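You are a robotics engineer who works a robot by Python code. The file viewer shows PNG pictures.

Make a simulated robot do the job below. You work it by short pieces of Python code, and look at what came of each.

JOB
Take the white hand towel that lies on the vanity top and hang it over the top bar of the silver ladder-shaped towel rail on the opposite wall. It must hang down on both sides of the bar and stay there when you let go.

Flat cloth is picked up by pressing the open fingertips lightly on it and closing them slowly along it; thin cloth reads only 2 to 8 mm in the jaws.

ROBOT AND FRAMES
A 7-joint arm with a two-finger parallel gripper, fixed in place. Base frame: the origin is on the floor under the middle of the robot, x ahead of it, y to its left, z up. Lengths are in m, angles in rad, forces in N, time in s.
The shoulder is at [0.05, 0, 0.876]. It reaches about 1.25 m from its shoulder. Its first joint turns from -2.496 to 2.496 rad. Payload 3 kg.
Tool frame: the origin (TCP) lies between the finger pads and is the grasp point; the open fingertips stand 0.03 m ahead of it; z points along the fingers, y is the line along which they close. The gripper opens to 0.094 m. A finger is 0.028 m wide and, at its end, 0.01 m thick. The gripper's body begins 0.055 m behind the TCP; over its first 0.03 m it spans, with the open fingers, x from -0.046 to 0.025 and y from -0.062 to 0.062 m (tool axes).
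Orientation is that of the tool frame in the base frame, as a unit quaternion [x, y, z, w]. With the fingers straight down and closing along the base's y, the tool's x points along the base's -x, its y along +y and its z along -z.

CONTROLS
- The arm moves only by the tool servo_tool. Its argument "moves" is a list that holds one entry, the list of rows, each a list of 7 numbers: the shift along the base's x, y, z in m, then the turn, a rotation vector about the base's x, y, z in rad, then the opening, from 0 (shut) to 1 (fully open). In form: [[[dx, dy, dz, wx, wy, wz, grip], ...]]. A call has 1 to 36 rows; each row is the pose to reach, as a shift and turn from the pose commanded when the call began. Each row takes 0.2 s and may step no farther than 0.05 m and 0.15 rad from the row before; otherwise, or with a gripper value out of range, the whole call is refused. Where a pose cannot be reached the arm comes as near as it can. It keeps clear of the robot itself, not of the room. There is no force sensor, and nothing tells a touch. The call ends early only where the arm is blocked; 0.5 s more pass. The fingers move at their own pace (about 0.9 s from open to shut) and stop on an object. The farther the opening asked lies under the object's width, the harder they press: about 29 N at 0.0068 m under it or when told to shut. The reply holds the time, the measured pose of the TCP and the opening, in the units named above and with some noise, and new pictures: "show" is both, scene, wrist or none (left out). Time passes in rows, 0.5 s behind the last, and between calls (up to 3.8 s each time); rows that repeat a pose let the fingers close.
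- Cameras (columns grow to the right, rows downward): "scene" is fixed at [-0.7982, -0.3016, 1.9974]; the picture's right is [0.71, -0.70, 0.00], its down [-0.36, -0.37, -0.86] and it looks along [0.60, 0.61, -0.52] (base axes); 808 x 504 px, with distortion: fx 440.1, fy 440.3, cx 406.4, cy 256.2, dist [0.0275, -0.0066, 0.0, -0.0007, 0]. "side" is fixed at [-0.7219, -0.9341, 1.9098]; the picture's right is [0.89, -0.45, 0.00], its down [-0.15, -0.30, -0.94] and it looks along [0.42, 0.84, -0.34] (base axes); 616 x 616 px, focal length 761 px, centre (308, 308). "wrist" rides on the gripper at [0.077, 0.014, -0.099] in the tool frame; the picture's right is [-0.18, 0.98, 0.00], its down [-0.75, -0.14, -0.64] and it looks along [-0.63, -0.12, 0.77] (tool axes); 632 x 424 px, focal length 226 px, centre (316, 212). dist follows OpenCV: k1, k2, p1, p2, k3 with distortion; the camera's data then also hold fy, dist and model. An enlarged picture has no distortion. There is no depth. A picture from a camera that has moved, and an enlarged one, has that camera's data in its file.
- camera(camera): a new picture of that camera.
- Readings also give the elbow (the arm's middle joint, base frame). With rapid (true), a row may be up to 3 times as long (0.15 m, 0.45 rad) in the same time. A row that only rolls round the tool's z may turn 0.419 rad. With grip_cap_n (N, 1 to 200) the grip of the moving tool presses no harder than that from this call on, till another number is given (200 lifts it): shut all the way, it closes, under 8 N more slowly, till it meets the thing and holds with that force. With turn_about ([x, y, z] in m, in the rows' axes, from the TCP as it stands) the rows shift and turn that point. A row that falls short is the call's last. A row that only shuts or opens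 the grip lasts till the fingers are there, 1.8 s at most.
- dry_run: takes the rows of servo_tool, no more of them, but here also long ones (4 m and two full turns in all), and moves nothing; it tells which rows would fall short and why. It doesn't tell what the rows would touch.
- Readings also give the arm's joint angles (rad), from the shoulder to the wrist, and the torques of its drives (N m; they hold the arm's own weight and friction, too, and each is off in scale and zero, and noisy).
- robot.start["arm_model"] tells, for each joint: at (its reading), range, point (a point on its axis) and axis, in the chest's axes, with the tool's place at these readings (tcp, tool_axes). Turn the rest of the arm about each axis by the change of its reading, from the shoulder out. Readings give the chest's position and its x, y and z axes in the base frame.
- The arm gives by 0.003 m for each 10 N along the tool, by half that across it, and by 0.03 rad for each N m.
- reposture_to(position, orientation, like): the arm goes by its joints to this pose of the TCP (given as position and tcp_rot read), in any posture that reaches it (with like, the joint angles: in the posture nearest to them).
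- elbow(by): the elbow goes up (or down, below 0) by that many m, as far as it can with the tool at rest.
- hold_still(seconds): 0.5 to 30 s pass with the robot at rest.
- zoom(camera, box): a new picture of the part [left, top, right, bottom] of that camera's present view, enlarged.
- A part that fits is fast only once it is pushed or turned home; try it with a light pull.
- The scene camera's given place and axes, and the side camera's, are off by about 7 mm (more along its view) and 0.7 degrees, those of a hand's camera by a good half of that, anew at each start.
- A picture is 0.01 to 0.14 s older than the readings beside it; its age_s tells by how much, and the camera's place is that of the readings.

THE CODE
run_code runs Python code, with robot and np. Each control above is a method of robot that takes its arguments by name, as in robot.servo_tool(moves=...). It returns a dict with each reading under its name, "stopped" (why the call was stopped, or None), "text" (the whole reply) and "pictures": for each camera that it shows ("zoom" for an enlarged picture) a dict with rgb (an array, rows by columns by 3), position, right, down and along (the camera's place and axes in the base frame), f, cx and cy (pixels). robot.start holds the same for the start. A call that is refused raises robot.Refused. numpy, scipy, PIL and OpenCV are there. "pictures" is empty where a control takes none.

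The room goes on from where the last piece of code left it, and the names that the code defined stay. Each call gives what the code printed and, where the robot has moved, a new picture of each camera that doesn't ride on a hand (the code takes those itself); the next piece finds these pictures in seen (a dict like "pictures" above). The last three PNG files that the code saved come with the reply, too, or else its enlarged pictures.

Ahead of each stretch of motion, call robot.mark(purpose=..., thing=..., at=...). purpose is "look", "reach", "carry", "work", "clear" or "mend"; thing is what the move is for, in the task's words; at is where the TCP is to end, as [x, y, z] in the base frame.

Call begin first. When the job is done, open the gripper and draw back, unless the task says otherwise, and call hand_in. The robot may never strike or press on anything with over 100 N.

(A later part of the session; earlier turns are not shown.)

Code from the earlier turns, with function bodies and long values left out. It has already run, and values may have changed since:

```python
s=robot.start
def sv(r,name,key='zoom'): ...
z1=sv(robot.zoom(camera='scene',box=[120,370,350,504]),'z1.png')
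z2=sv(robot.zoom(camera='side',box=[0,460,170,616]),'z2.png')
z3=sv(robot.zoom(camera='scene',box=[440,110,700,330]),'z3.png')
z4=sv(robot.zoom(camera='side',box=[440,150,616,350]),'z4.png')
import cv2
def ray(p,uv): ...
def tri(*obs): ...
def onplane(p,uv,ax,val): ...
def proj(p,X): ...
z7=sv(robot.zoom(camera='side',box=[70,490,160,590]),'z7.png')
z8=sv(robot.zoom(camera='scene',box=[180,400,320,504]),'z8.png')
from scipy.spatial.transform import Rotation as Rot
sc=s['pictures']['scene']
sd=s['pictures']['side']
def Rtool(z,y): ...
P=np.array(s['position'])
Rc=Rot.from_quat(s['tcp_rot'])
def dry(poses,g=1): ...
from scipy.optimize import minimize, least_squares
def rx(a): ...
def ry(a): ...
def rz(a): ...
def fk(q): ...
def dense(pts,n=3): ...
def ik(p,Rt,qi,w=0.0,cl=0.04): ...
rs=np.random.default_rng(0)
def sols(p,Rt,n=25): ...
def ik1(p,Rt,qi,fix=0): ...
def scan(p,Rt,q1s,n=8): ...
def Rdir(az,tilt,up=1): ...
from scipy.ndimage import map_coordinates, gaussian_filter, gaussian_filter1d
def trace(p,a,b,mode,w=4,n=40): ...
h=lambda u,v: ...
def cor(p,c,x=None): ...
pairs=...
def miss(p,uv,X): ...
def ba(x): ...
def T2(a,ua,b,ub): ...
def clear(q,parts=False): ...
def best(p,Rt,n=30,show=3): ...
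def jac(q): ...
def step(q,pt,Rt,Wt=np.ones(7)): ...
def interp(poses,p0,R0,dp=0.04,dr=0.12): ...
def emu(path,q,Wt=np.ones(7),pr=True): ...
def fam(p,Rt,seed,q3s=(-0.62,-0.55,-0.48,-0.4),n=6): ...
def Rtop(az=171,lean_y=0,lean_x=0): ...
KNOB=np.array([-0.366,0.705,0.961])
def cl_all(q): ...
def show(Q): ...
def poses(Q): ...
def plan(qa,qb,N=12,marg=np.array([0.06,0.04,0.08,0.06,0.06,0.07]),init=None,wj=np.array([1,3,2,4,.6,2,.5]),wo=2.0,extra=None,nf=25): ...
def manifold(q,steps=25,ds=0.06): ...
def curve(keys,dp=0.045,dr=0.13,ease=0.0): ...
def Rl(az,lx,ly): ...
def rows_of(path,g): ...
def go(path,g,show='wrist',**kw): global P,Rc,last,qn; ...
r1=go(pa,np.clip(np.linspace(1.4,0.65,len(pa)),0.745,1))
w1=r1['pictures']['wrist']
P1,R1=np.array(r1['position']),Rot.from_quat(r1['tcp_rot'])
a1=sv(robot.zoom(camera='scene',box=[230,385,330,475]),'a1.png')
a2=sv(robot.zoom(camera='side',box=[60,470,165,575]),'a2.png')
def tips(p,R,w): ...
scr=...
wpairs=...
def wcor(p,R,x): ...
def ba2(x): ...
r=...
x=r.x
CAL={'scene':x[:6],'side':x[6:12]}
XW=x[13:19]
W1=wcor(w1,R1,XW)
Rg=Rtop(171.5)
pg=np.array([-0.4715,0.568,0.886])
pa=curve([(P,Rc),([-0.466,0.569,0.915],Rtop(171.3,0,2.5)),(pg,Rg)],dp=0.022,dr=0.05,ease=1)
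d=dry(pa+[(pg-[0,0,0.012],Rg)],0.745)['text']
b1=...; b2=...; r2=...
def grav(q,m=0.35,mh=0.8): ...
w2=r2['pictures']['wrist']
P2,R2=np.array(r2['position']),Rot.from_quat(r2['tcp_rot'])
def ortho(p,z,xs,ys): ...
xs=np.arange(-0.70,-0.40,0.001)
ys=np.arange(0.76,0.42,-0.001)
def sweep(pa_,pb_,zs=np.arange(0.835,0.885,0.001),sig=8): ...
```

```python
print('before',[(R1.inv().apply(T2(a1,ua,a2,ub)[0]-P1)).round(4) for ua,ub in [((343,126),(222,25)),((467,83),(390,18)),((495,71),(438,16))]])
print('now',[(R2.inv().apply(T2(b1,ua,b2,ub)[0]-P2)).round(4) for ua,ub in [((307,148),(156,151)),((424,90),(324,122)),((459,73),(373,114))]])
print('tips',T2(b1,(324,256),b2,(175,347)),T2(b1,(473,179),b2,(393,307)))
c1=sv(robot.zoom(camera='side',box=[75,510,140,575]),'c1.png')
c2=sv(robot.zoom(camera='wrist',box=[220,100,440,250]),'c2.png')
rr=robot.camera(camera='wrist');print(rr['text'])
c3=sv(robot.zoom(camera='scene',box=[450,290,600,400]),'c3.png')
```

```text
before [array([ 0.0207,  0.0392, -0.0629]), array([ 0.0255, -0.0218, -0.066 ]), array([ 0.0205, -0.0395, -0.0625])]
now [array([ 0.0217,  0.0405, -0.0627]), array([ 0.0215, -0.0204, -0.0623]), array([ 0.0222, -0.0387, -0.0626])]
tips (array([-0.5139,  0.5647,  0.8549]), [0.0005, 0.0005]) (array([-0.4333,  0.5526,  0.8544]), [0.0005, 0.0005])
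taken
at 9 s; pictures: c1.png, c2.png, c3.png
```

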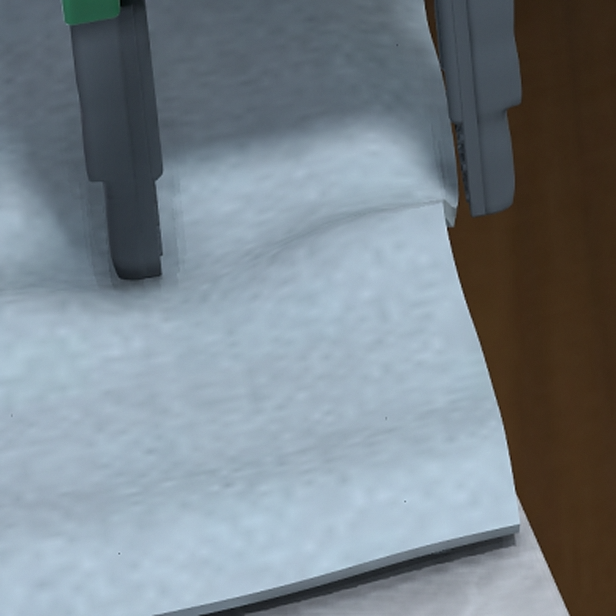

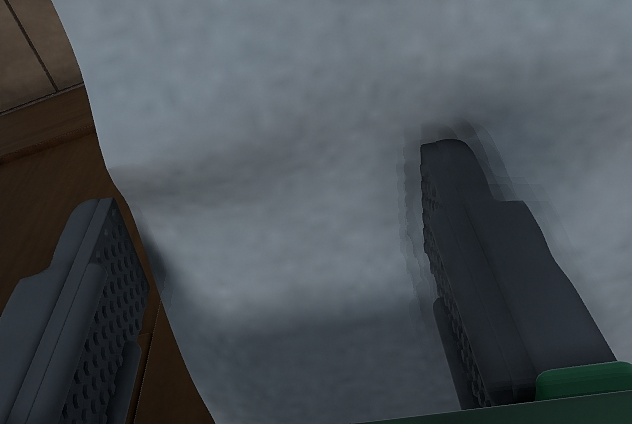

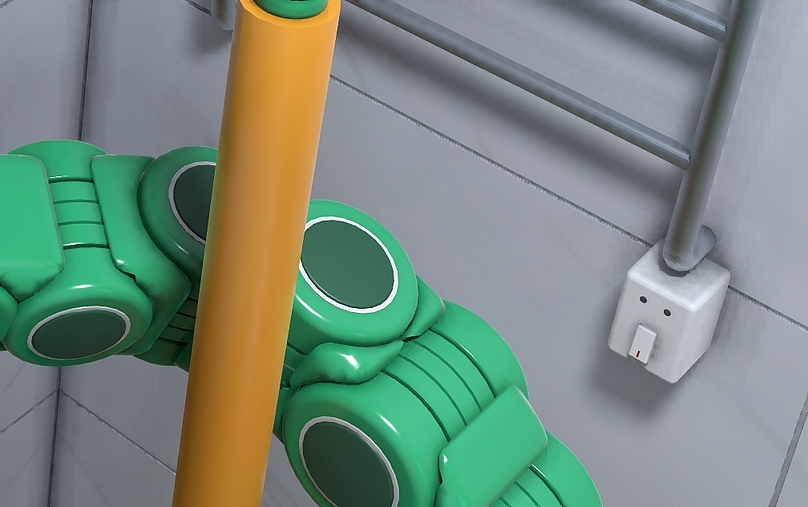

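```python
xs0,ys0=xs,ys
xs=np.arange(-0.56,-0.44,0.001);ys=np.arange(0.45,0.33,-0.001)
Z,C=sweep(cor(z8,'scene'),cor(z7,'side'),sig=10);print('marble',np.round(Z[30:70:10,30:90:15],3),C[30:70:10,30:90:15].round(2))
xs,ys=xs0,ys0
pp=P-[0,0,0.001]
robot.mark(purpose='reach',thing='white hand towel',at=[float(v) for v in pp])
gs=list(np.linspace(0.745,0,13))+[0]
r3=go([(pp,Rc)]*len(gs),gs)
b1=sv(robot.zoom(camera='scene',box=[190,400,330,504]),'b1.png')
b2=sv(robot.zoom(camera='side',box=[10,480,150,610]),'b2.png')
```

```text
marble [[0.847 0.846 0.846 0.846]
 [0.847 0.847 0.846 0.846]
 [0.849 0.847 0.846 0.846]
 [0.849 0.847 0.847 0.847]] [[0.72 0.83 0.87 0.86]
 [0.58 0.77 0.9  0.96]
 [0.44 0.54 0.69 0.87]
 [0.3  0.31 0.37 0.55]]
time_s: 13.4
position: [-0.472, 0.5694, 0.8861]
tcp_rot: [-0.655, 0.756, -0.001, 0.0]
grip_width: 0.0165
joint angles: [-1.576, 0.405, -0.483, 0.047, 0.293, 0.529, 1.091]
joint torques: [1.04, -10.14, 3.57, 2.43, 0.05, 0.23, 0.02]
elbow: [-0.2575, 0.4144, 1.1881]
joints allow a turn about the tool's z of: [0.0, -4.189]
chest position: [0.0007, 0.0002, 0.9611]
chest axes: [[1.0, -0.0001, 0.0], [0.0001, 1.0, -0.0001], [0.0, 0.0001, 1.0]]
stopped None
clear [0.002 0.254 0.104 0.38  0.067 0.012]
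at 13 s; pictures: scene, side, w.png, b1.png, b2.png
```

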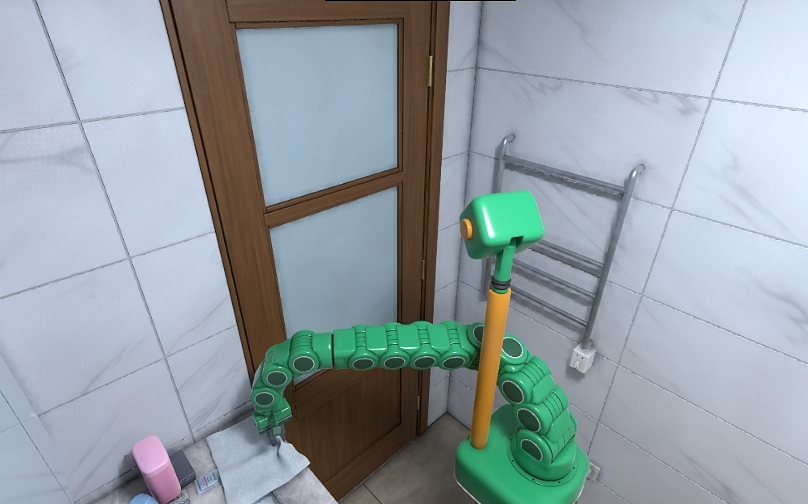

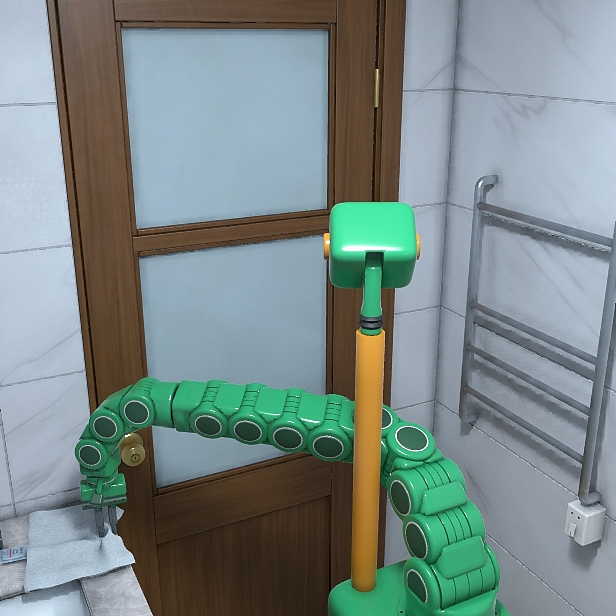

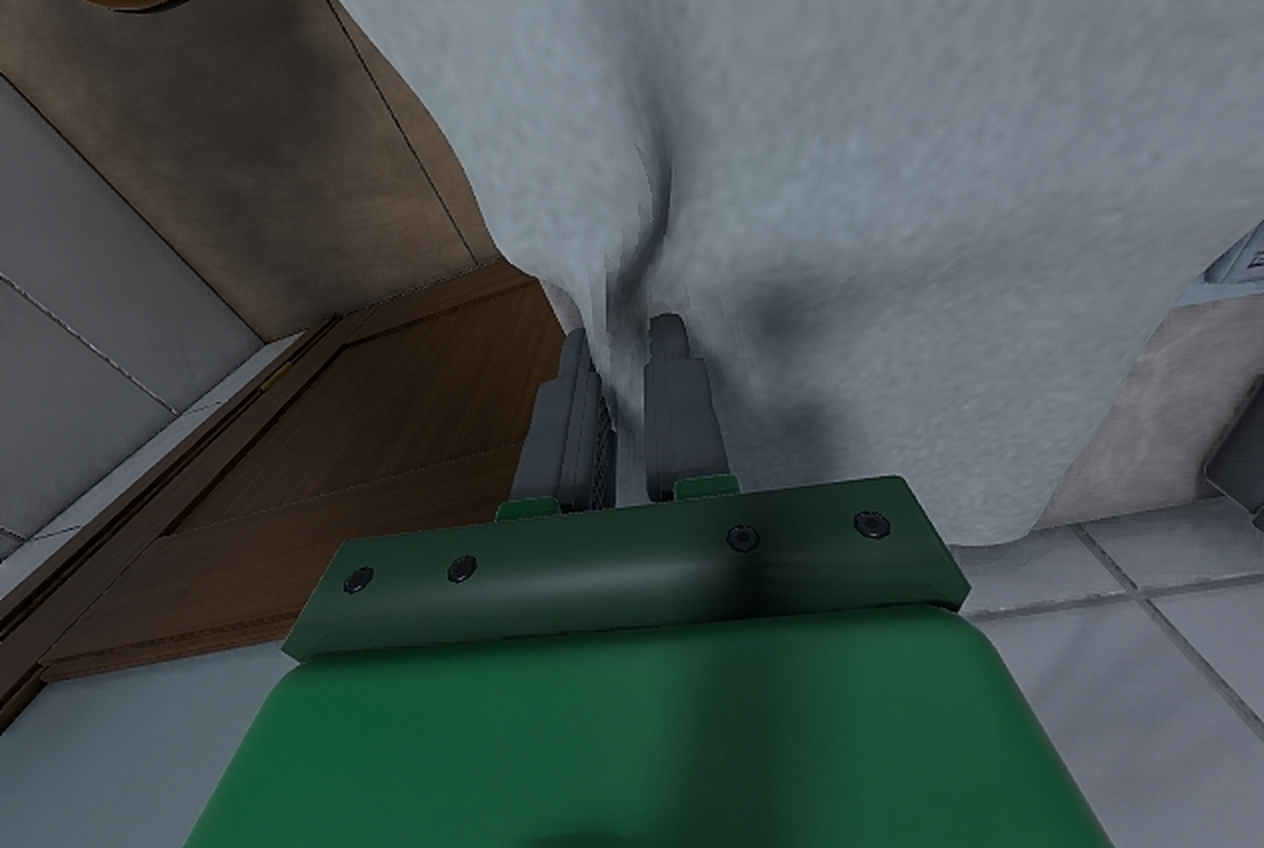

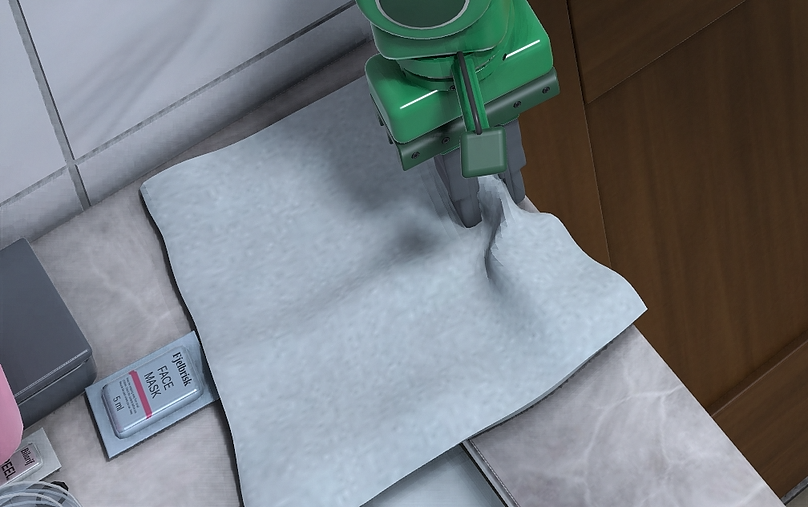

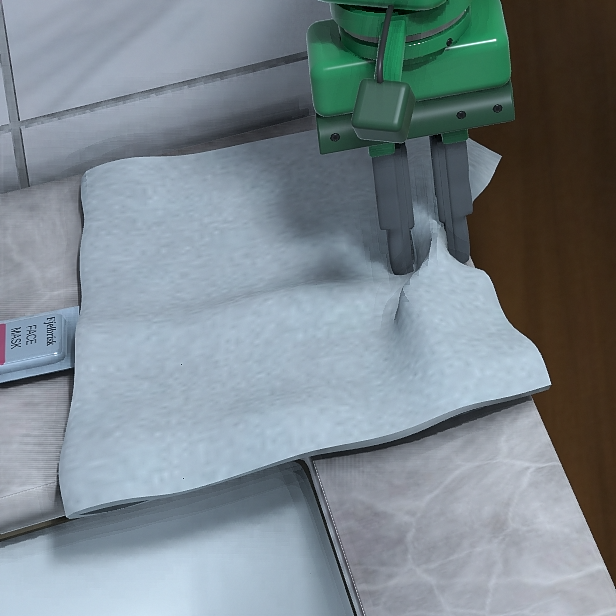

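```python
POLE=np.array([-0.049,0.151]);HEAD=np.array([-0.031,0.18,1.563])
print('pole',T2(sc,h(999,579),sd,h(742,660)),T2(sc,h(957,887),sd,h(728,1172)))
def scan2(p,Rt,q1s,n=5):
    for q1 in q1s:
        got=[]
        for i in range(n):
            qi=np.array([q1,0.1,-0.1,0.1,-0.6,0.45,1.8])+rs.normal(size=7)*[0,.15,.2,.2,.6,.1,.6]
            q,e=ik1(np.array(p),Rt,qi)
            if e<0.01 and q[5]>0 and not any(np.abs(q[:4]-g[:4]).max()<0.03 for g in got):
                got.append(q);print('  ',q.round(2),cl_all(q)[[0,1,3]].round(3))
for p,tilt in [([0.50,0.30,1.74],5),([0.50,0.30,1.74],15),([0.50,0.30,1.74],25),([0.50,0.30,1.62],15),([0.50,0.30,1.62],30),([0.43,0.30,1.54],10),([0.43,0.30,1.55],30)]:
    print(p,tilt);scan2(p,Rdir(0,np.radians(tilt)),[-1.5,-1.2,-0.9,-0.6,-0.3])
```

```text
pole (array([-0.0508,  0.1503,  1.4166]), [0.0017, 0.0017]) (array([-0.0504,  0.1481,  0.8613]), [0.0002, 0.0002])
[0.5, 0.3, 1.74] 5
   [-1.5   0.04  0.12  0.15 -1.59  0.47  2.29] [0.079 0.022 0.02 ]
   [-1.5   0.25  0.12 -0.18 -1.34  0.49  1.56] [0.028 0.073 0.02 ]
   [-1.2   0.05  0.03  0.15 -1.27  0.44  2.27] [0.077 0.006 0.02 ]
   [-0.9   0.06 -0.06  0.15 -0.95  0.43  2.24] [ 0.064 -0.007  0.02 ]
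   [-0.6   0.05 -0.14  0.13 -0.62  0.42  2.18] [ 0.055 -0.016  0.02 ]
   [-0.3   0.04 -0.21  0.11 -0.29  0.42  2.13] [ 0.051 -0.018  0.02 ]
[0.5, 0.3, 1.74] 15
   [-0.9   0.16 -0.06 -0.05 -0.87  0.58  1.88] [0.086 0.046 0.011]
[0.5, 0.3, 1.74] 25
[0.5, 0.3, 1.62] 15
   [-1.5  -0.02  0.15  0.27 -1.58  0.5   2.58] [ 0.096  0.051 -0.024]
   [-1.2  -0.    0.05  0.27 -1.24  0.45  2.54] [ 0.096  0.019 -0.024]
   [-0.9   0.   -0.06  0.26 -0.88  0.4   2.45] [ 0.054 -0.016 -0.024]
   [-0.6  -0.01 -0.17  0.25 -0.49  0.37  2.32] [ 0.017 -0.048 -0.024]
   [-0.3  -0.03 -0.26  0.24 -0.09  0.36  2.17] [-0.009 -0.066 -0.024]
[0.5, 0.3, 1.62] 30
   [-1.5   0.04  0.14  0.15 -1.33  0.57  2.26] [ 0.08   0.034 -0.007]
   [-1.2   0.05  0.05  0.15 -1.02  0.55  2.23] [ 0.08   0.019 -0.007]
   [-0.9   0.06 -0.04  0.15 -0.7   0.53  2.19] [ 0.073  0.006 -0.007]
   [-0.6   0.05 -0.12  0.13 -0.39  0.53  2.14] [ 0.064 -0.004 -0.007]
   [-0.3   0.04 -0.2   0.11 -0.08  0.53  2.09] [ 0.058 -0.008 -0.007]
[0.43, 0.3, 1.54] 10
   [-1.5  -0.08  0.11  0.41 -1.61  0.52  2.97] [ 0.096 -0.001  0.021]
   [-1.2  -0.07 -0.04  0.41 -1.24  0.41  2.92] [ 0.051 -0.038  0.021]
   [-0.9  -0.07 -0.2   0.4  -0.81  0.32  2.76] [-0.013 -0.088  0.021]
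   [-0.6  -0.1  -0.33  0.38 -0.26  0.27  2.46] [-0.073 -0.105  0.021]
   [-0.3  -0.14 -0.44  0.36  0.35  0.26  2.09] [-0.041 -0.067  0.021]
[0.43, 0.3, 1.55] 30
   [-1.5  -0.04  0.1   0.29 -1.27  0.56  2.62] [0.096 0.021 0.006]
   [-1.2  -0.02 -0.    0.29 -0.94  0.51  2.54] [ 0.076 -0.01   0.006]
   [-0.9  -0.02 -0.11  0.28 -0.59  0.47  2.41] [ 0.033 -0.048  0.006]
   [-0.6  -0.04 -0.2   0.27 -0.23  0.45  2.26] [-0.012 -0.085  0.006]
   [-0.3  -0.07 -0.28  0.25  0.14  0.44  2.1 ] [-0.051 -0.107  0.006]
at 13 s; pictures: none, as the robot has not moved
```

```python
def towel_cl(a):
    p,R,_=a;tip=p+0.04*R[:,2];w=R[:,0].copy();w[2]=0;w/=np.linalg.norm(w)
    A=np.array([tip+w*u+[0,0,-d] for u in(-0.125,0,0.125) for d in(0.03,0.11,0.2)])
    dz=np.maximum(A[:,2]-1.5,0)
    return np.array([(np.sqrt(((A[:,:2]-POLE)**2).sum(1)+dz**2)-0.025).min(),(np.linalg.norm(A-HEAD,axis=1)-0.1).min(),(0.73-A[:,1]).min(),(0.485-A[:,0]).min(),(np.linalg.norm(A-KNOB,axis=1)-0.04).min()])
qg=qn.copy()
for p,tilt in [([-0.49,0.56,1.0],75),([-0.49,0.56,1.12],60),([-0.49,0.56,1.12],70),([-0.47,0.55,1.15],55),([-0.47,0.55,1.15],65)]:
    Rt=Rdir(np.radians(171),np.radians(tilt));o=fam(p,Rt,qg,q3s=(-0.62,-0.55,-0.48),n=3);o=[q for q in o if q[5]>0]
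    print(p,tilt,*([o[0].round(2),cl_all(o[0]).round(3)] if o else [None]))
plift=np.array([-0.48,0.555,1.13]);Rlift=Rdir(np.radians(171),np.radians(62))
qlift=[q for q in fam(plift,Rlift,qg,q3s=(-0.6,),n=6) if q[5]>0][0]
prail=np.array([0.42,0.30,1.76]);Rrail=Rdir(0,np.radians(10))
qrail,e=ik1(prail,Rrail,np.array([-1.3,0.05,0.05,0.15,-1.3,0.45,2.2]));print(qlift.round(2),qrail.round(2),e)
Q2=plan(qlift,qrail,N=12,wo=1.0,marg=np.array([0.05,0.04,0.08,0.04,0.06,0.07]),extra=lambda q,a:np.maximum(np.array([.06,.06,.05,.03,.05])-towel_cl(a),0)*8)
for q in Q2: a=fk(q);print(q.round(2),a[0].round(3),a[1][:,2].round(2),a[1][:,0].round(2),cl_all(q)[:4].round(3),towel_cl(a)[:4].round(2))
pl=curve([(P,Rc),([-0.476,0.565,0.98],Rdir(np.radians(171),np.radians(80))),(plift,Rlift)])
print(dry(pl+poses(Q2[1:]),0)['text'])
```

```text
[-0.49, 0.56, 1.0] 75 [-1.3   0.47 -0.62 -0.12  0.26  0.61  1.24] [0.051 0.314 0.119 0.331 0.102 0.111]
[-0.49, 0.56, 1.12] 60 [-1.23  0.48 -0.62 -0.18  0.39  0.62  1.29] [0.059 0.294 0.123 0.318 0.153 0.22 ]
[-0.49, 0.56, 1.12] 70 [-1.4   0.29 -0.48  0.01  0.76  0.54  1.07] [0.006 0.165 0.12  0.357 0.154 0.227]
[-0.47, 0.55, 1.15] 55 [-1.02  0.1  -0.62  0.1   1.62  0.45  0.69] [-0.075  0.097  0.134  0.354  0.169  0.248]
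[-0.47, 0.55, 1.15] 65 [-1.17  0.24 -0.55  0.    1.02  0.51  1.04] [0.004 0.136 0.131 0.337 0.171 0.254]
[-1.12  0.33 -0.6  -0.08  0.8   0.53  1.2 ] [-1.3   0.07 -0.01  0.09 -1.24  0.53  2.12] 4.444462844050773e-12
[-1.12  0.33 -0.6  -0.08  0.8   0.53  1.2 ] [-0.48   0.555  1.13 ] [-0.46  0.07 -0.88] [-0.16 -0.99  0.  ] [0.054 0.207 0.127 0.316] [0.52 0.64 0.05 0.96]
[-1.08  0.31 -0.59 -0.14  0.7   0.58  1.3 ] [-0.452  0.551  1.213] [-0.4   0.27 -0.88] [-0.22 -0.96 -0.19] [0.051 0.171 0.147 0.315] [0.51 0.58 0.05 0.92]
[-1.04  0.29 -0.57 -0.19  0.57  0.63  1.51] [-0.41   0.557  1.292] [-0.3   0.49 -0.82] [-0.45 -0.83 -0.34] [0.049 0.122 0.136 0.314] [0.51 0.53 0.04 0.85]
[-0.99  0.27 -0.56 -0.22  0.39  0.66  1.68] [-0.358  0.573  1.369] [-0.18  0.7  -0.69] [-0.67 -0.6  -0.43] [0.048 0.079 0.11  0.313] [0.52 0.49 0.05 0.76]
[-0.96  0.26 -0.55 -0.25  0.17  0.67  1.78] [-0.299  0.593  1.444] [-0.04  0.85 -0.52] [-0.82 -0.33 -0.47] [0.048 0.054 0.089 0.312] [0.51 0.44 0.06 0.67]
[-0.94  0.25 -0.54 -0.25 -0.1   0.67  1.83] [-0.234  0.607  1.514] [ 0.14  0.93 -0.34] [-0.89 -0.03 -0.45] [0.048 0.043 0.079 0.312] [0.48 0.38 0.08 0.59]
[-0.96  0.25 -0.53 -0.25 -0.38  0.67  1.85] [-0.16   0.607  1.575] [ 0.34  0.93 -0.17] [-0.89  0.26 -0.37] [0.05  0.04  0.081 0.313] [0.43 0.33 0.05 0.51]
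[-0.99  0.26 -0.51 -0.25 -0.67  0.67  1.87] [-0.077  0.592  1.625] [ 0.54  0.84 -0.06] [-0.82  0.51 -0.24] [0.054 0.039 0.1   0.314] [0.4  0.29 0.04 0.43]
[-1.04  0.27 -0.46 -0.23 -0.91  0.67  1.9 ] [0.015 0.568 1.66 ] [ 0.73  0.69 -0.02] [-0.69  0.72 -0.1 ] [0.061 0.038 0.131 0.317] [0.37 0.26 0.04 0.36]
[-1.07  0.27 -0.4  -0.21 -1.08  0.66  1.94] [0.109 0.539 1.685] [ 0.87  0.49 -0.01] [-0.49  0.87  0.03] [0.067 0.038 0.158 0.321] [0.37 0.26 0.06 0.28]
[-1.1   0.27 -0.31 -0.18 -1.2   0.65  1.98] [0.203 0.501 1.707] [ 0.96  0.27 -0.03] [-0.27  0.96  0.1 ] [0.069 0.041 0.164 0.316] [0.38 0.27 0.1  0.21]
[-1.13  0.24 -0.22 -0.13 -1.28  0.63  2.03] [0.291 0.452 1.727] [ 1.    0.05 -0.06] [-0.04  0.99  0.11] [0.066 0.04  0.187 0.23 ] [0.4  0.3  0.15 0.15]
[-1.19  0.19 -0.13 -0.04 -1.33  0.6   2.07] [0.367 0.388 1.745] [ 0.99 -0.12 -0.1 ] [0.13 0.99 0.04] [0.054 0.009 0.235 0.152] [0.43 0.33 0.22 0.06]
[-1.3   0.07 -0.01  0.09 -1.24  0.53  2.12] [0.42 0.3  1.76] [ 0.98  0.   -0.17] [-0.  1.  0.] [ 0.044 -0.037  0.335  0.096] [0.49 0.39 0.31 0.03]
would fall short: row 18, 19 (row 18: the arm would meet the robot's body; short by 0.082 m and 5.044 rad; another posture of the arm reaches the last pose)
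at 13 s; pictures: scene, side
```

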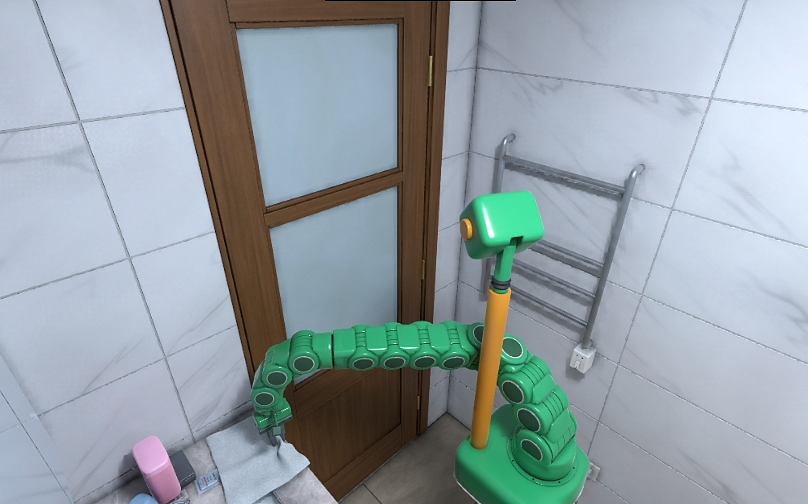

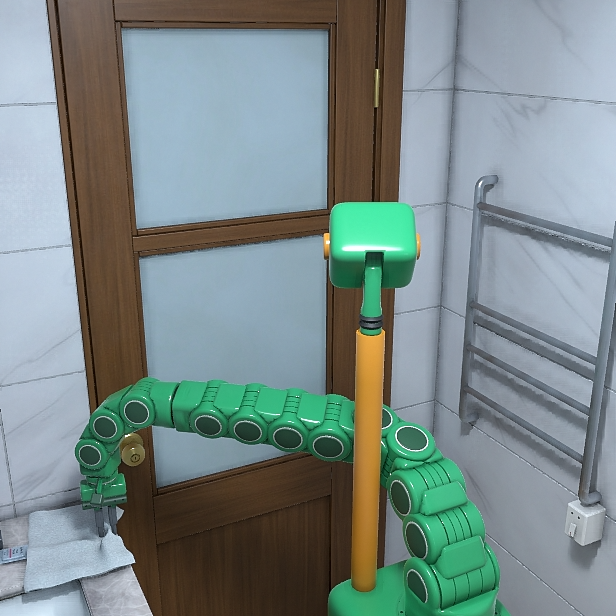

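```python
def rows_of(path,g):
    gs=np.broadcast_to(g,(len(path),));out=[];prev=np.zeros(3)
    for (p,R),gi in zip(path,gs):
        w=(R*Rc.inv()).as_rotvec();n=np.linalg.norm(w)
        if n>1e-6:
            w2=w*(1-2*np.pi/n)
            if np.linalg.norm(w2-prev)<np.linalg.norm(w-prev): w=w2
        prev=w;out.append([float(v) for v in list(np.array(p)-P)+list(w)+[gi]])
    return out
def dry(path,g=0):
    try: return robot.dry_run(moves=[rows_of(path,g)])
    except robot.Refused as e: return {'text':'REFUSED '+str(e)}
plift=np.array([-0.48,0.555,1.13]);Rlift=Rdir(np.radians(171),np.radians(64))
pl=curve([(P,Rc),([-0.476,0.565,0.98],Rdir(np.radians(171),np.radians(80))),(plift,Rlift)],dp=0.028,dr=0.08,ease=1)
d=dry(pl+poses(Q2[1:-1]))['text'];print(len(pl),d)
d=dry(pl)['text'];print(d)
if d.startswith('every'):
    robot.mark(purpose='carry',thing='white hand towel',at=[float(v) for v in plift])
    r4=go(pl,0)
    b1=sv(robot.zoom(camera='scene',box=[130,310,380,504]),'b1.png')
    b2=sv(robot.zoom(camera='side',box=[0,370,200,600]),'b2.png')
```

```text
11 every row is in reach
every row is in reach
time_s: 16.0
position: [-0.4798, 0.5524, 1.1293]
tcp_rot: [-0.632, 0.742, 0.168, -0.147]
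grip_width: 0.016
joint angles: [-1.159, 0.328, -0.581, -0.073, 0.792, 0.541, 1.19]
joint torques: [1.33, -11.94, 11.97, -5.4, 0.41, -0.87, 0.01]
elbow: [-0.1476, 0.4017, 1.2888]
joints allow a turn about the tool's z of: [0.524, -4.189]
chest position: [0.0007, 0.0002, 0.9611]
chest axes: [[1.0, -0.0001, 0.0], [0.0001, 1.0, -0.0001], [0.0, 0.0001, 1.0]]
stopped None
clear [0.049 0.202 0.127 0.322 0.158 0.232]
at 17 s; pictures: scene, side, w.png, b1.png, b2.png
```

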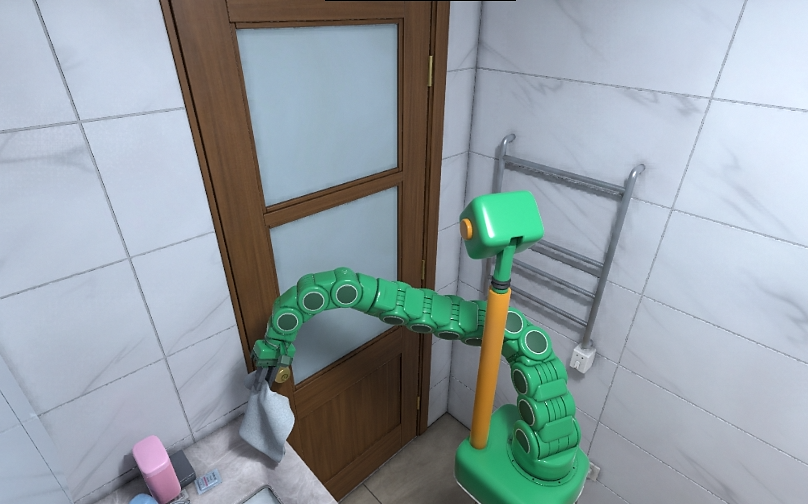

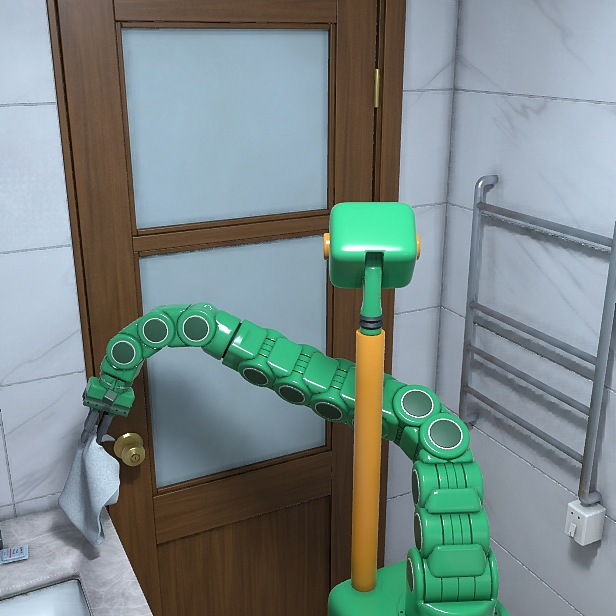

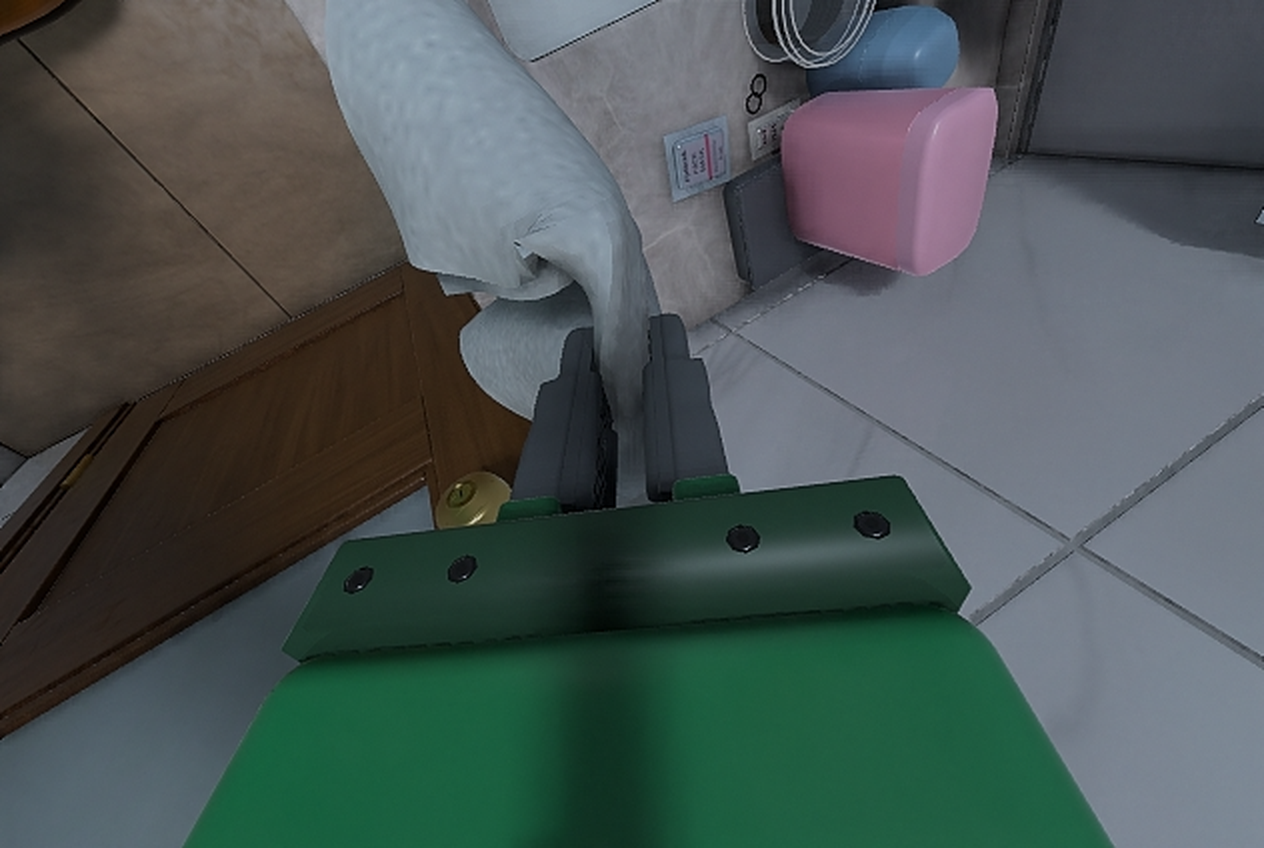

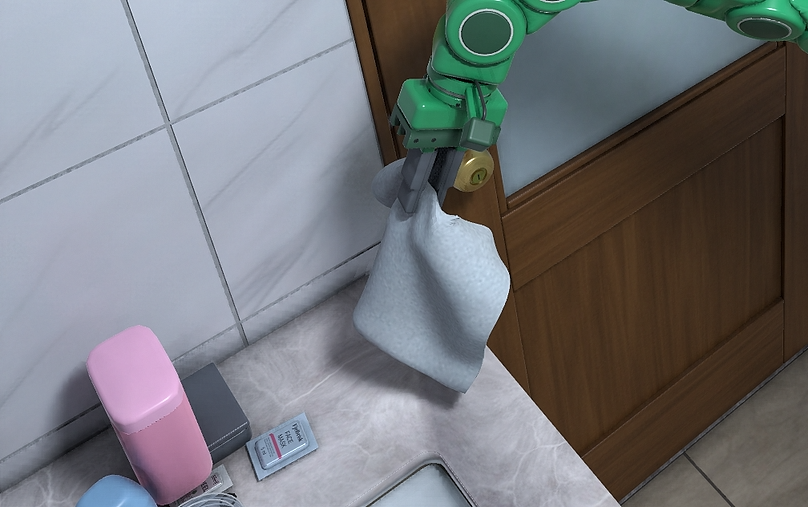

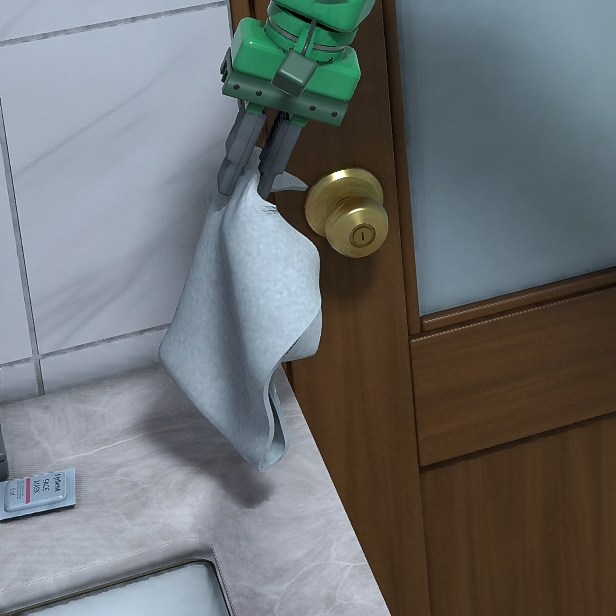

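```python
import os; print(os.cpu_count())
w4=r4['pictures']['wrist'];P4,R4=np.array(r4['position']),Rot.from_quat(r4['tcp_rot']);W4=wcor(w4,R4,XW)
print('tip',P4+R4.apply([0,0,0.03]))
for nm,ua,ub in [('near bottom',(463,392),(262,470)),('apex',(354,322),(160,355)),('near wing',(509,277),(320,305)),('crinkle',(452,217),(268,208))]: print(nm,T2(b1,ua,b2,ub))
d1=sv(robot.zoom(camera='scene',box=[210,350,330,475]),'d1.png')
d2=sv(robot.zoom(camera='side',box=[30,410,160,555]),'d2.png')
d3=sv(robot.zoom(camera='wrist',box=[120,0,400,260]),'d3.png')
```

```text
2
tip [-0.49271731  0.55430546  1.10229052]
near bottom (array([-0.5103,  0.4923,  0.8841]), [0.0017, 0.0017])
apex (array([-0.5649,  0.6088,  0.9381]), [0.0028, 0.0028])
near wing (array([-0.4546,  0.4633,  1.0395]), [0.0019, 0.0019])
crinkle (array([-0.4784,  0.5151,  1.1037]), [0.0008, 0.0008])
at 20 s; pictures: d1.png, d2.png, d3.png
```

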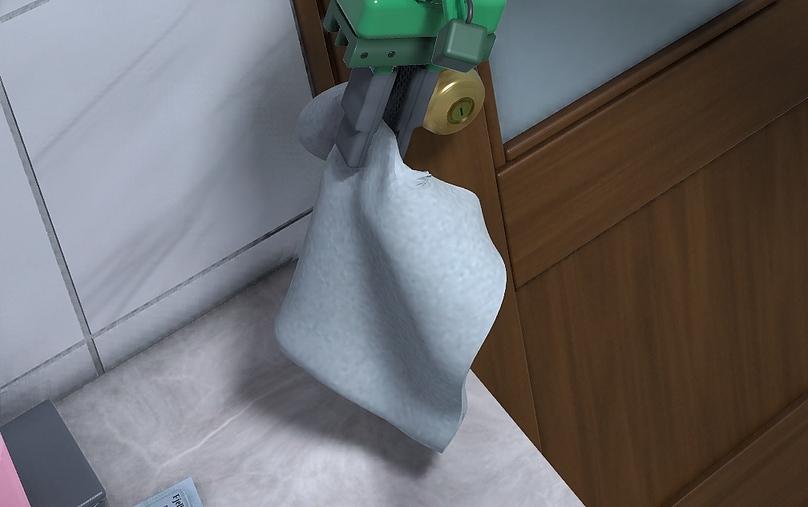

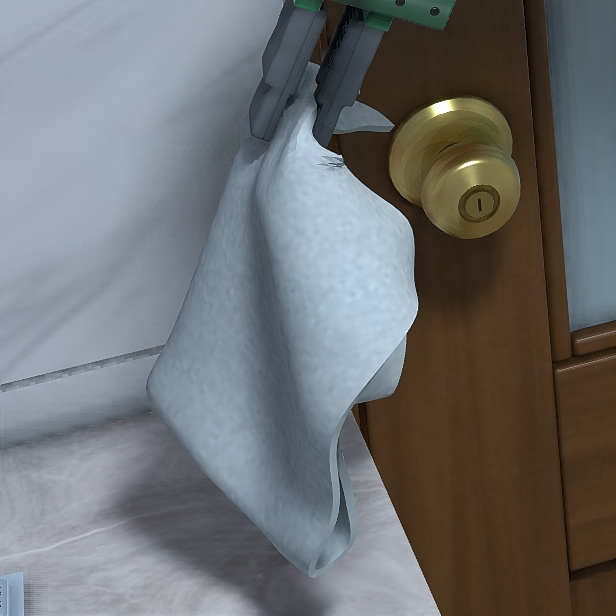

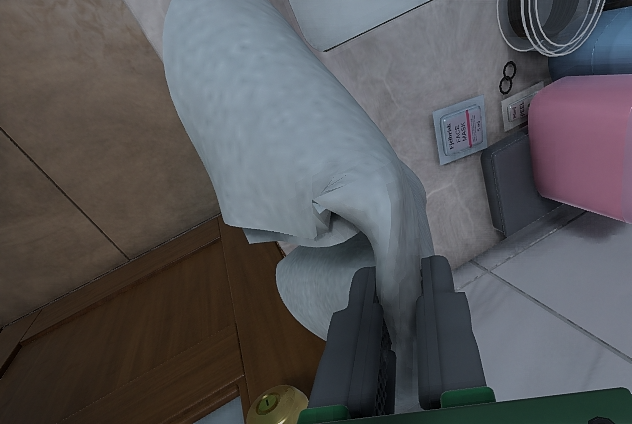

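```python
print('far top',T2(d1,(310,100),d2,(345,102)), 'far wing',tri((W4,h(462,350)),(cor(d2,'side'),(403,385))))
def scan3(p,Rt,q1s,n=8):
    for q1 in q1s:
        got=[]
        for i in range(n):
            qi=np.array([q1,0.1,-0.1,0.05,-1.3,0.45,1.8])+rs.normal(size=7)*[0,.15,.25,.2,.8,.1,.8]
            q,e=ik1(np.array(p),Rt,qi)
            if e<0.01 and q[5]>0 and not any(np.abs(q[:4]-g[:4]).max()<0.03 for g in got):
                got.append(q);print('  ',q.round(2),cl_all(q)[[0,1,3]].round(3))
for p,az,tilt in [([0.42,0.34,1.78],60,10),([0.47,0.33,1.77],65,10),([0.47,0.33,1.77],65,20),([0.47,0.33,1.77],80,5),([0.48,0.30,1.66],65,15),([0.485,0.27,1.58],65,20),([0.485,0.27,1.58],65,35)]:
    print(p,az,tilt);scan3(p,Rdir(np.radians(az),np.radians(tilt)),[-1.2,-0.8,-0.4,0,0.4])
```

```text
far top (array([-0.4503,  0.7178,  1.0187]), [0.0183, 0.0183]) far wing (array([-0.4313,  0.6087,  0.906 ]), [0.0054, 0.0054])
[0.42, 0.34, 1.78] 60 10
   [-1.2   0.05  0.14  0.03 -0.16  0.48  1.33] [0.083 0.08  0.103]
   [-1.2   0.16  0.15 -0.15 -0.06  0.62  1.29] [0.065 0.085 0.103]
   [-0.8   0.06  0.08  0.05  0.24  0.47  1.32] [0.092 0.08  0.103]
   [-0.8   0.19  0.1  -0.18  0.33  0.64  1.46] [0.091 0.137 0.103]
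   [-0.4   0.06  0.01  0.06  0.65  0.47  1.3 ] [0.096 0.076 0.103]
   [-0.4   0.19  0.02 -0.17  0.68  0.61  1.6 ] [0.096 0.17  0.103]
   [ 0.    0.05 -0.07  0.06  1.05  0.47  1.29] [0.096 0.073 0.103]
   [ 0.    0.17 -0.06 -0.13  0.99  0.55  1.64] [0.096 0.174 0.103]
   [ 0.4   0.05 -0.13  0.04  1.44  0.48  1.31] [0.096 0.079 0.103]
   [ 0.4   0.11 -0.13 -0.07  1.37  0.49  1.54] [0.096 0.145 0.103]
[0.47, 0.33, 1.77] 65 10
   [-0.8   0.12  0.14 -0.04  0.37  0.54  1.24] [0.091 0.128 0.056]
   [-0.8   0.15  0.14 -0.08  0.4   0.58  1.28] [0.091 0.142 0.056]
   [-0.4   0.11  0.05  0.01  0.73  0.51  1.24] [0.096 0.132 0.056]
   [-0.4   0.18  0.06 -0.11  0.76  0.58  1.42] [0.096 0.187 0.056]
   [ 0.    0.13 -0.05 -0.01  1.1   0.5   1.31] [0.096 0.153 0.056]
   [ 0.    0.15 -0.05 -0.06  1.09  0.52  1.4 ] [0.096 0.18  0.056]
[0.47, 0.33, 1.77] 65 20
[0.47, 0.33, 1.77] 80 5
   [-0.4   0.15  0.09 -0.02  1.02  0.53  1.13] [0.096 0.181 0.041]
   [-0.4   0.18  0.1  -0.06  1.04  0.55  1.22] [0.096 0.204 0.041]
   [ 0.    0.17 -0.02 -0.02  1.37  0.51  1.18] [0.096 0.203 0.042]
[0.48, 0.3, 1.66] 65 15
   [-1.2  -0.05  0.27  0.19 -0.29  0.39  1.19] [ 0.096  0.179 -0.009]
   [-0.8  -0.01  0.19  0.21  0.2   0.39  1.03] [ 0.096  0.139 -0.009]
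   [-0.4   0.    0.08  0.22  0.69  0.41  0.88] [ 0.096  0.098 -0.009]
   [ 0.   -0.   -0.04  0.23  1.16  0.45  0.76] [ 0.086  0.056 -0.009]
   [ 0.4  -0.03 -0.15  0.24  1.6   0.51  0.71] [ 0.055  0.024 -0.009]
   [ 0.4   0.29 -0.16 -0.27  1.31  0.56  1.8 ] [ 0.096  0.287 -0.009]
[0.485, 0.27, 1.58] 65 20
   [-1.2  -0.11  0.35  0.26 -0.53  0.36  1.26] [ 0.096  0.238 -0.017]
   [-0.8  -0.06  0.26  0.28  0.03  0.36  1.  ] [ 0.096  0.179 -0.017]
   [-0.4  -0.03  0.13  0.3   0.59  0.38  0.75] [ 0.093  0.115 -0.017]
   [ 0.   -0.03 -0.02  0.31  1.1   0.45  0.58] [ 0.076  0.05  -0.017]
   [ 0.4  -0.06 -0.16  0.31  1.56  0.53  0.49] [ 0.027  0.002 -0.017]
[0.485, 0.27, 1.58] 65 35
   [-1.2  -0.03  0.27  0.16 -0.39  0.52  1.18] [ 0.096  0.17  -0.032]
   [-0.8   0.    0.19  0.18  0.04  0.51  1.06] [ 0.095  0.137 -0.032]
   [-0.4   0.02  0.08  0.2   0.47  0.52  0.94] [ 0.096  0.103 -0.032]
   [ 0.    0.02 -0.04  0.2   0.9   0.55  0.83] [ 0.096  0.07  -0.032]
   [ 0.4  -0.   -0.15  0.2   1.32  0.59  0.76] [ 0.074  0.045 -0.032]
   [ 0.4   0.29 -0.14 -0.25  1.4   0.68  1.75] [ 0.096  0.302 -0.032]
at 20 s; pictures: none, as the robot has not moved
```

```python
def towel_pts(a):
    p,R,_=a;tip=p+0.03*R[:,2];hd=R[:,2]+R[:,1];hd[2]=0;hd/=np.linalg.norm(hd);w=np.cross([0,0,1],hd)
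    return np.array([tip+hd*u+w*v+[0,0,-d] for u,v,d in[(0.11,0,0.13),(0.02,0.08,0.22),(0.02,-0.08,0.22),(-0.04,0.10,0.06),(-0.04,-0.11,0.04),(-0.05,-0.07,0.2)]])
def towel_cl(a):
    A=towel_pts(a);dz=np.maximum(A[:,2]-1.5,0)
    return np.array([(np.sqrt(((A[:,:2]-POLE)**2).sum(1)+dz**2)-0.025).min(),(np.linalg.norm(A-HEAD,axis=1)-0.1).min(),(0.73-A[:,1]).min(),(0.548-A[:,0]).min(),(np.linalg.norm(A-KNOB,axis=1)-0.04).min()])
prail=np.array([0.40,0.33,1.77]);Rrail=Rdir(np.radians(65),np.radians(10))
outs={}
for nm,seed in [('concave',[-0.6,0.2,0.05,-0.2,0.5,0.62,1.5]),('convex',[-0.8,0.04,0.08,0.06,0.2,0.47,1.3])]:
    qrail,e=ik1(prail,Rrail,np.array(seed));print(nm,qrail.round(2),e)
    Q2=plan(qn,qrail,N=11,wo=1.0,marg=np.array([0.04,0.03,0.08,0.04,0.06,0.07]),extra=lambda q,a:np.maximum(np.array([.06,.06,.035,.03,.05])-towel_cl(a),0)*10,nf=35);outs[nm]=Q2
    for q in Q2: a=fk(q);print(q.round(2),a[0].round(3),a[1][:,2].round(2),a[1][:,0].round(2),cl_all(q)[:4].round(3),towel_cl(a)[:4].round(2))
    ks=poses(Q2);ks[0]=(P,Rc);pa=curve(ks,dp=0.046,dr=0.135,ease=1);print(len(pa),dry(pa[:36])['text']);outs[nm+'p']=pa
```

```text
concave [-0.6   0.21  0.09 -0.21  0.66  0.66  1.58] 3.49095822031589e-15
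[-1.16  0.33 -0.58 -0.07  0.79  0.54  1.19] [-0.479  0.554  1.129] [-0.43  0.07 -0.9 ] [-0.16 -0.99  0.  ] [0.049 0.202 0.127 0.322] [0.49 0.63 0.07 0.98]
[-1.05  0.29 -0.55 -0.1   0.91  0.59  1.23] [-0.415  0.56   1.206] [-0.41  0.11 -0.91] [-0.21 -0.98 -0.02] [0.056 0.161 0.124 0.314] [0.45 0.55 0.07 0.91]
[-0.93  0.26 -0.5  -0.13  1.01  0.62  1.29] [-0.346  0.567  1.279] [-0.38  0.19 -0.9 ] [-0.31 -0.95 -0.07] [0.067 0.116 0.12  0.308] [0.41 0.47 0.07 0.83]
[-0.82  0.24 -0.45 -0.15  1.1   0.65  1.34] [-0.272  0.572  1.347] [-0.36  0.29 -0.89] [-0.42 -0.9  -0.13] [0.082 0.072 0.118 0.297] [0.38 0.4  0.07 0.75]
[-0.71  0.22 -0.4  -0.17  1.16  0.66  1.38] [-0.197  0.573  1.41 ] [-0.34  0.4  -0.85] [-0.53 -0.83 -0.18] [0.094 0.041 0.116 0.286] [0.35 0.33 0.07 0.66]
[-0.61  0.21 -0.34 -0.18  1.21  0.67  1.41] [-0.12   0.568  1.47 ] [-0.3   0.51 -0.8 ] [-0.64 -0.73 -0.23] [0.096 0.028 0.116 0.275] [0.33 0.28 0.07 0.57]
[-0.52  0.2  -0.28 -0.19  1.23  0.67  1.44] [-0.043  0.556  1.528] [-0.24  0.63 -0.74] [-0.75 -0.6  -0.28] [0.096 0.029 0.124 0.255] [0.31 0.23 0.07 0.49]
[-0.46  0.2  -0.22 -0.19  1.21  0.67  1.46] [0.033 0.536 1.582] [-0.15  0.74 -0.66] [-0.84 -0.45 -0.31] [0.096 0.045 0.142 0.233] [0.3  0.2  0.08 0.4 ]
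[-0.42  0.2  -0.16 -0.19  1.16  0.67  1.49] [0.108 0.508 1.632] [-0.05  0.82 -0.57] [-0.91 -0.27 -0.31] [0.096 0.07  0.17  0.212] [0.3  0.19 0.09 0.32]
[-0.41  0.2  -0.1  -0.2   1.08  0.67  1.51] [0.183 0.473 1.677] [ 0.06  0.88 -0.48] [-0.95 -0.09 -0.28] [0.096 0.1   0.207 0.191] [0.32 0.19 0.12 0.25]
[-0.44  0.2  -0.04 -0.2   0.97  0.67  1.53] [0.257 0.431 1.715] [ 0.17  0.91 -0.38] [-0.97  0.09 -0.22] [0.096 0.13  0.252 0.173] [0.35 0.22 0.16 0.18]
[-0.51  0.21  0.02 -0.2   0.82  0.67  1.55] [0.329 0.383 1.746] [ 0.29  0.91 -0.28] [-0.96  0.27 -0.13] [0.096 0.155 0.303 0.156] [0.39 0.26 0.21 0.11]
[-0.6   0.21  0.09 -0.21  0.66  0.66  1.58] [0.4  0.33 1.77] [ 0.42  0.89 -0.17] [-0.91  0.42  0.  ] [0.096 0.177 0.363 0.126] [0.44 0.31 0.27 0.05]
28 every row is in reach
convex [-0.8   0.03  0.1   0.1   0.31  0.46  1.24] 2.0712713630216964e-12
[-1.16  0.33 -0.58 -0.07  0.79  0.54  1.19] [-0.479  0.554  1.129] [-0.43  0.07 -0.9 ] [-0.16 -0.99  0.  ] [0.049 0.202 0.127 0.322] [0.49 0.63 0.07 0.98]
[-1.07  0.28 -0.53 -0.09  0.94  0.59  1.2 ] [-0.413  0.563  1.208] [-0.41  0.1  -0.91] [-0.21 -0.98 -0.01] [0.05  0.155 0.121 0.318] [0.45 0.55 0.07 0.91]
[-0.97  0.25 -0.48 -0.1   1.04  0.62  1.22] [-0.341  0.574  1.282] [-0.38  0.17 -0.91] [-0.3  -0.95 -0.05] [0.057 0.106 0.11  0.315] [0.41 0.47 0.06 0.83]
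[-0.88  0.22 -0.42 -0.1   1.11  0.64  1.25] [-0.264  0.585  1.35 ] [-0.37  0.25 -0.9 ] [-0.42 -0.9  -0.08] [0.067 0.067 0.1   0.31 ] [0.38 0.4  0.06 0.74]
[-0.79  0.2  -0.36 -0.1   1.16  0.66  1.28] [-0.183  0.591  1.414] [-0.35  0.34 -0.87] [-0.56 -0.83 -0.1 ] [0.079 0.04  0.096 0.303] [0.36 0.34 0.05 0.65]
[-0.72  0.19 -0.3  -0.09  1.18  0.67  1.3 ] [-0.101  0.59   1.473] [-0.34  0.44 -0.83] [-0.68 -0.73 -0.11] [0.092 0.029 0.092 0.299] [0.34 0.29 0.05 0.55]
[-0.67  0.17 -0.23 -0.08  1.16  0.67  1.31] [-0.02   0.579  1.529] [-0.3   0.54 -0.79] [-0.79 -0.6  -0.11] [0.095 0.028 0.098 0.293] [0.33 0.25 0.05 0.46]
[-0.65  0.15 -0.17 -0.06  1.09  0.67  1.3 ] [0.058 0.556 1.581] [-0.22  0.64 -0.73] [-0.89 -0.44 -0.12] [0.095 0.028 0.118 0.284] [0.32 0.22 0.06 0.38]
[-0.65  0.12 -0.11 -0.03  0.96  0.66  1.3 ] [0.133 0.523 1.628] [-0.11  0.74 -0.67] [-0.96 -0.25 -0.11] [0.095 0.028 0.15  0.274] [0.32 0.21 0.08 0.3 ]
[-0.67  0.1  -0.06  0.    0.8   0.63  1.28] [0.204 0.482 1.67 ] [ 0.01  0.81 -0.58] [-0.99 -0.05 -0.1 ] [0.095 0.032 0.195 0.266] [0.33 0.21 0.11 0.23]
[-0.7   0.07 -0.01  0.04  0.63  0.59  1.27] [0.271 0.435 1.708] [ 0.15  0.87 -0.47] [-0.99  0.13 -0.07] [0.094 0.044 0.245 0.238] [0.36 0.23 0.16 0.17]
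[-0.75  0.05  0.05  0.07  0.46  0.53  1.26] [0.336 0.384 1.741] [ 0.28  0.9  -0.33] [-0.96  0.29 -0.04] [0.093 0.063 0.301 0.186] [0.39 0.26 0.21 0.11]
[-0.8   0.03  0.1   0.1   0.31  0.46  1.24] [0.4  0.33 1.77] [ 0.42  0.89 -0.17] [-0.91  0.42 -0.  ] [0.093 0.088 0.363 0.126] [0.44 0.31 0.27 0.05]
28 every row is in reach
at 20 s; pictures: scene, side
```

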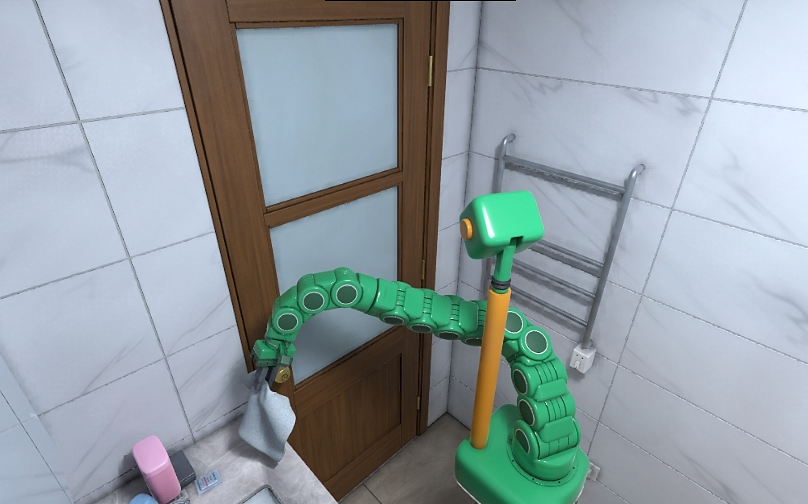

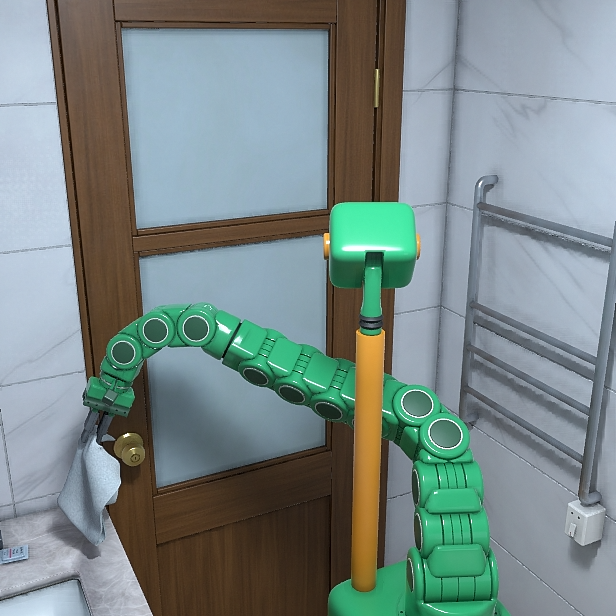

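```python
robot.mark(purpose='carry',thing='white hand towel',at=[float(v) for v in prail])
r5=go(outs['convexp'],0)
e1=sv(robot.zoom(camera='scene',box=[470,40,680,215]),'e1.png')
e2=sv(robot.zoom(camera='side',box=[420,30,616,270]),'e2.png')
```

```text
time_s: 25.9
position: [0.398, 0.3295, 1.7731]
tcp_rot: [0.165, 0.748, 0.627, 0.141]
grip_width: 0.0154
joint angles: [-0.33, 0.204, 0.03, -0.185, 0.855, 0.621, 1.628]
joint torques: [1.83, -10.76, 1.05, -7.61, -0.2, -1.36, 0.12]
elbow: [0.2914, 0.0654, 1.5533]
joints allow a turn about the tool's z of: [1.396, -4.538]
chest position: [0.0008, 0.0002, 0.9611]
chest axes: [[1.0, -0.0001, -0.0001], [0.0001, 1.0, -0.0001], [0.0001, 0.0001, 1.0]]
stopped None
clear [0.096 0.187 0.366 0.128 0.719 0.448]
at 27 s; pictures: scene, side, w.png, e1.png, e2.png
```

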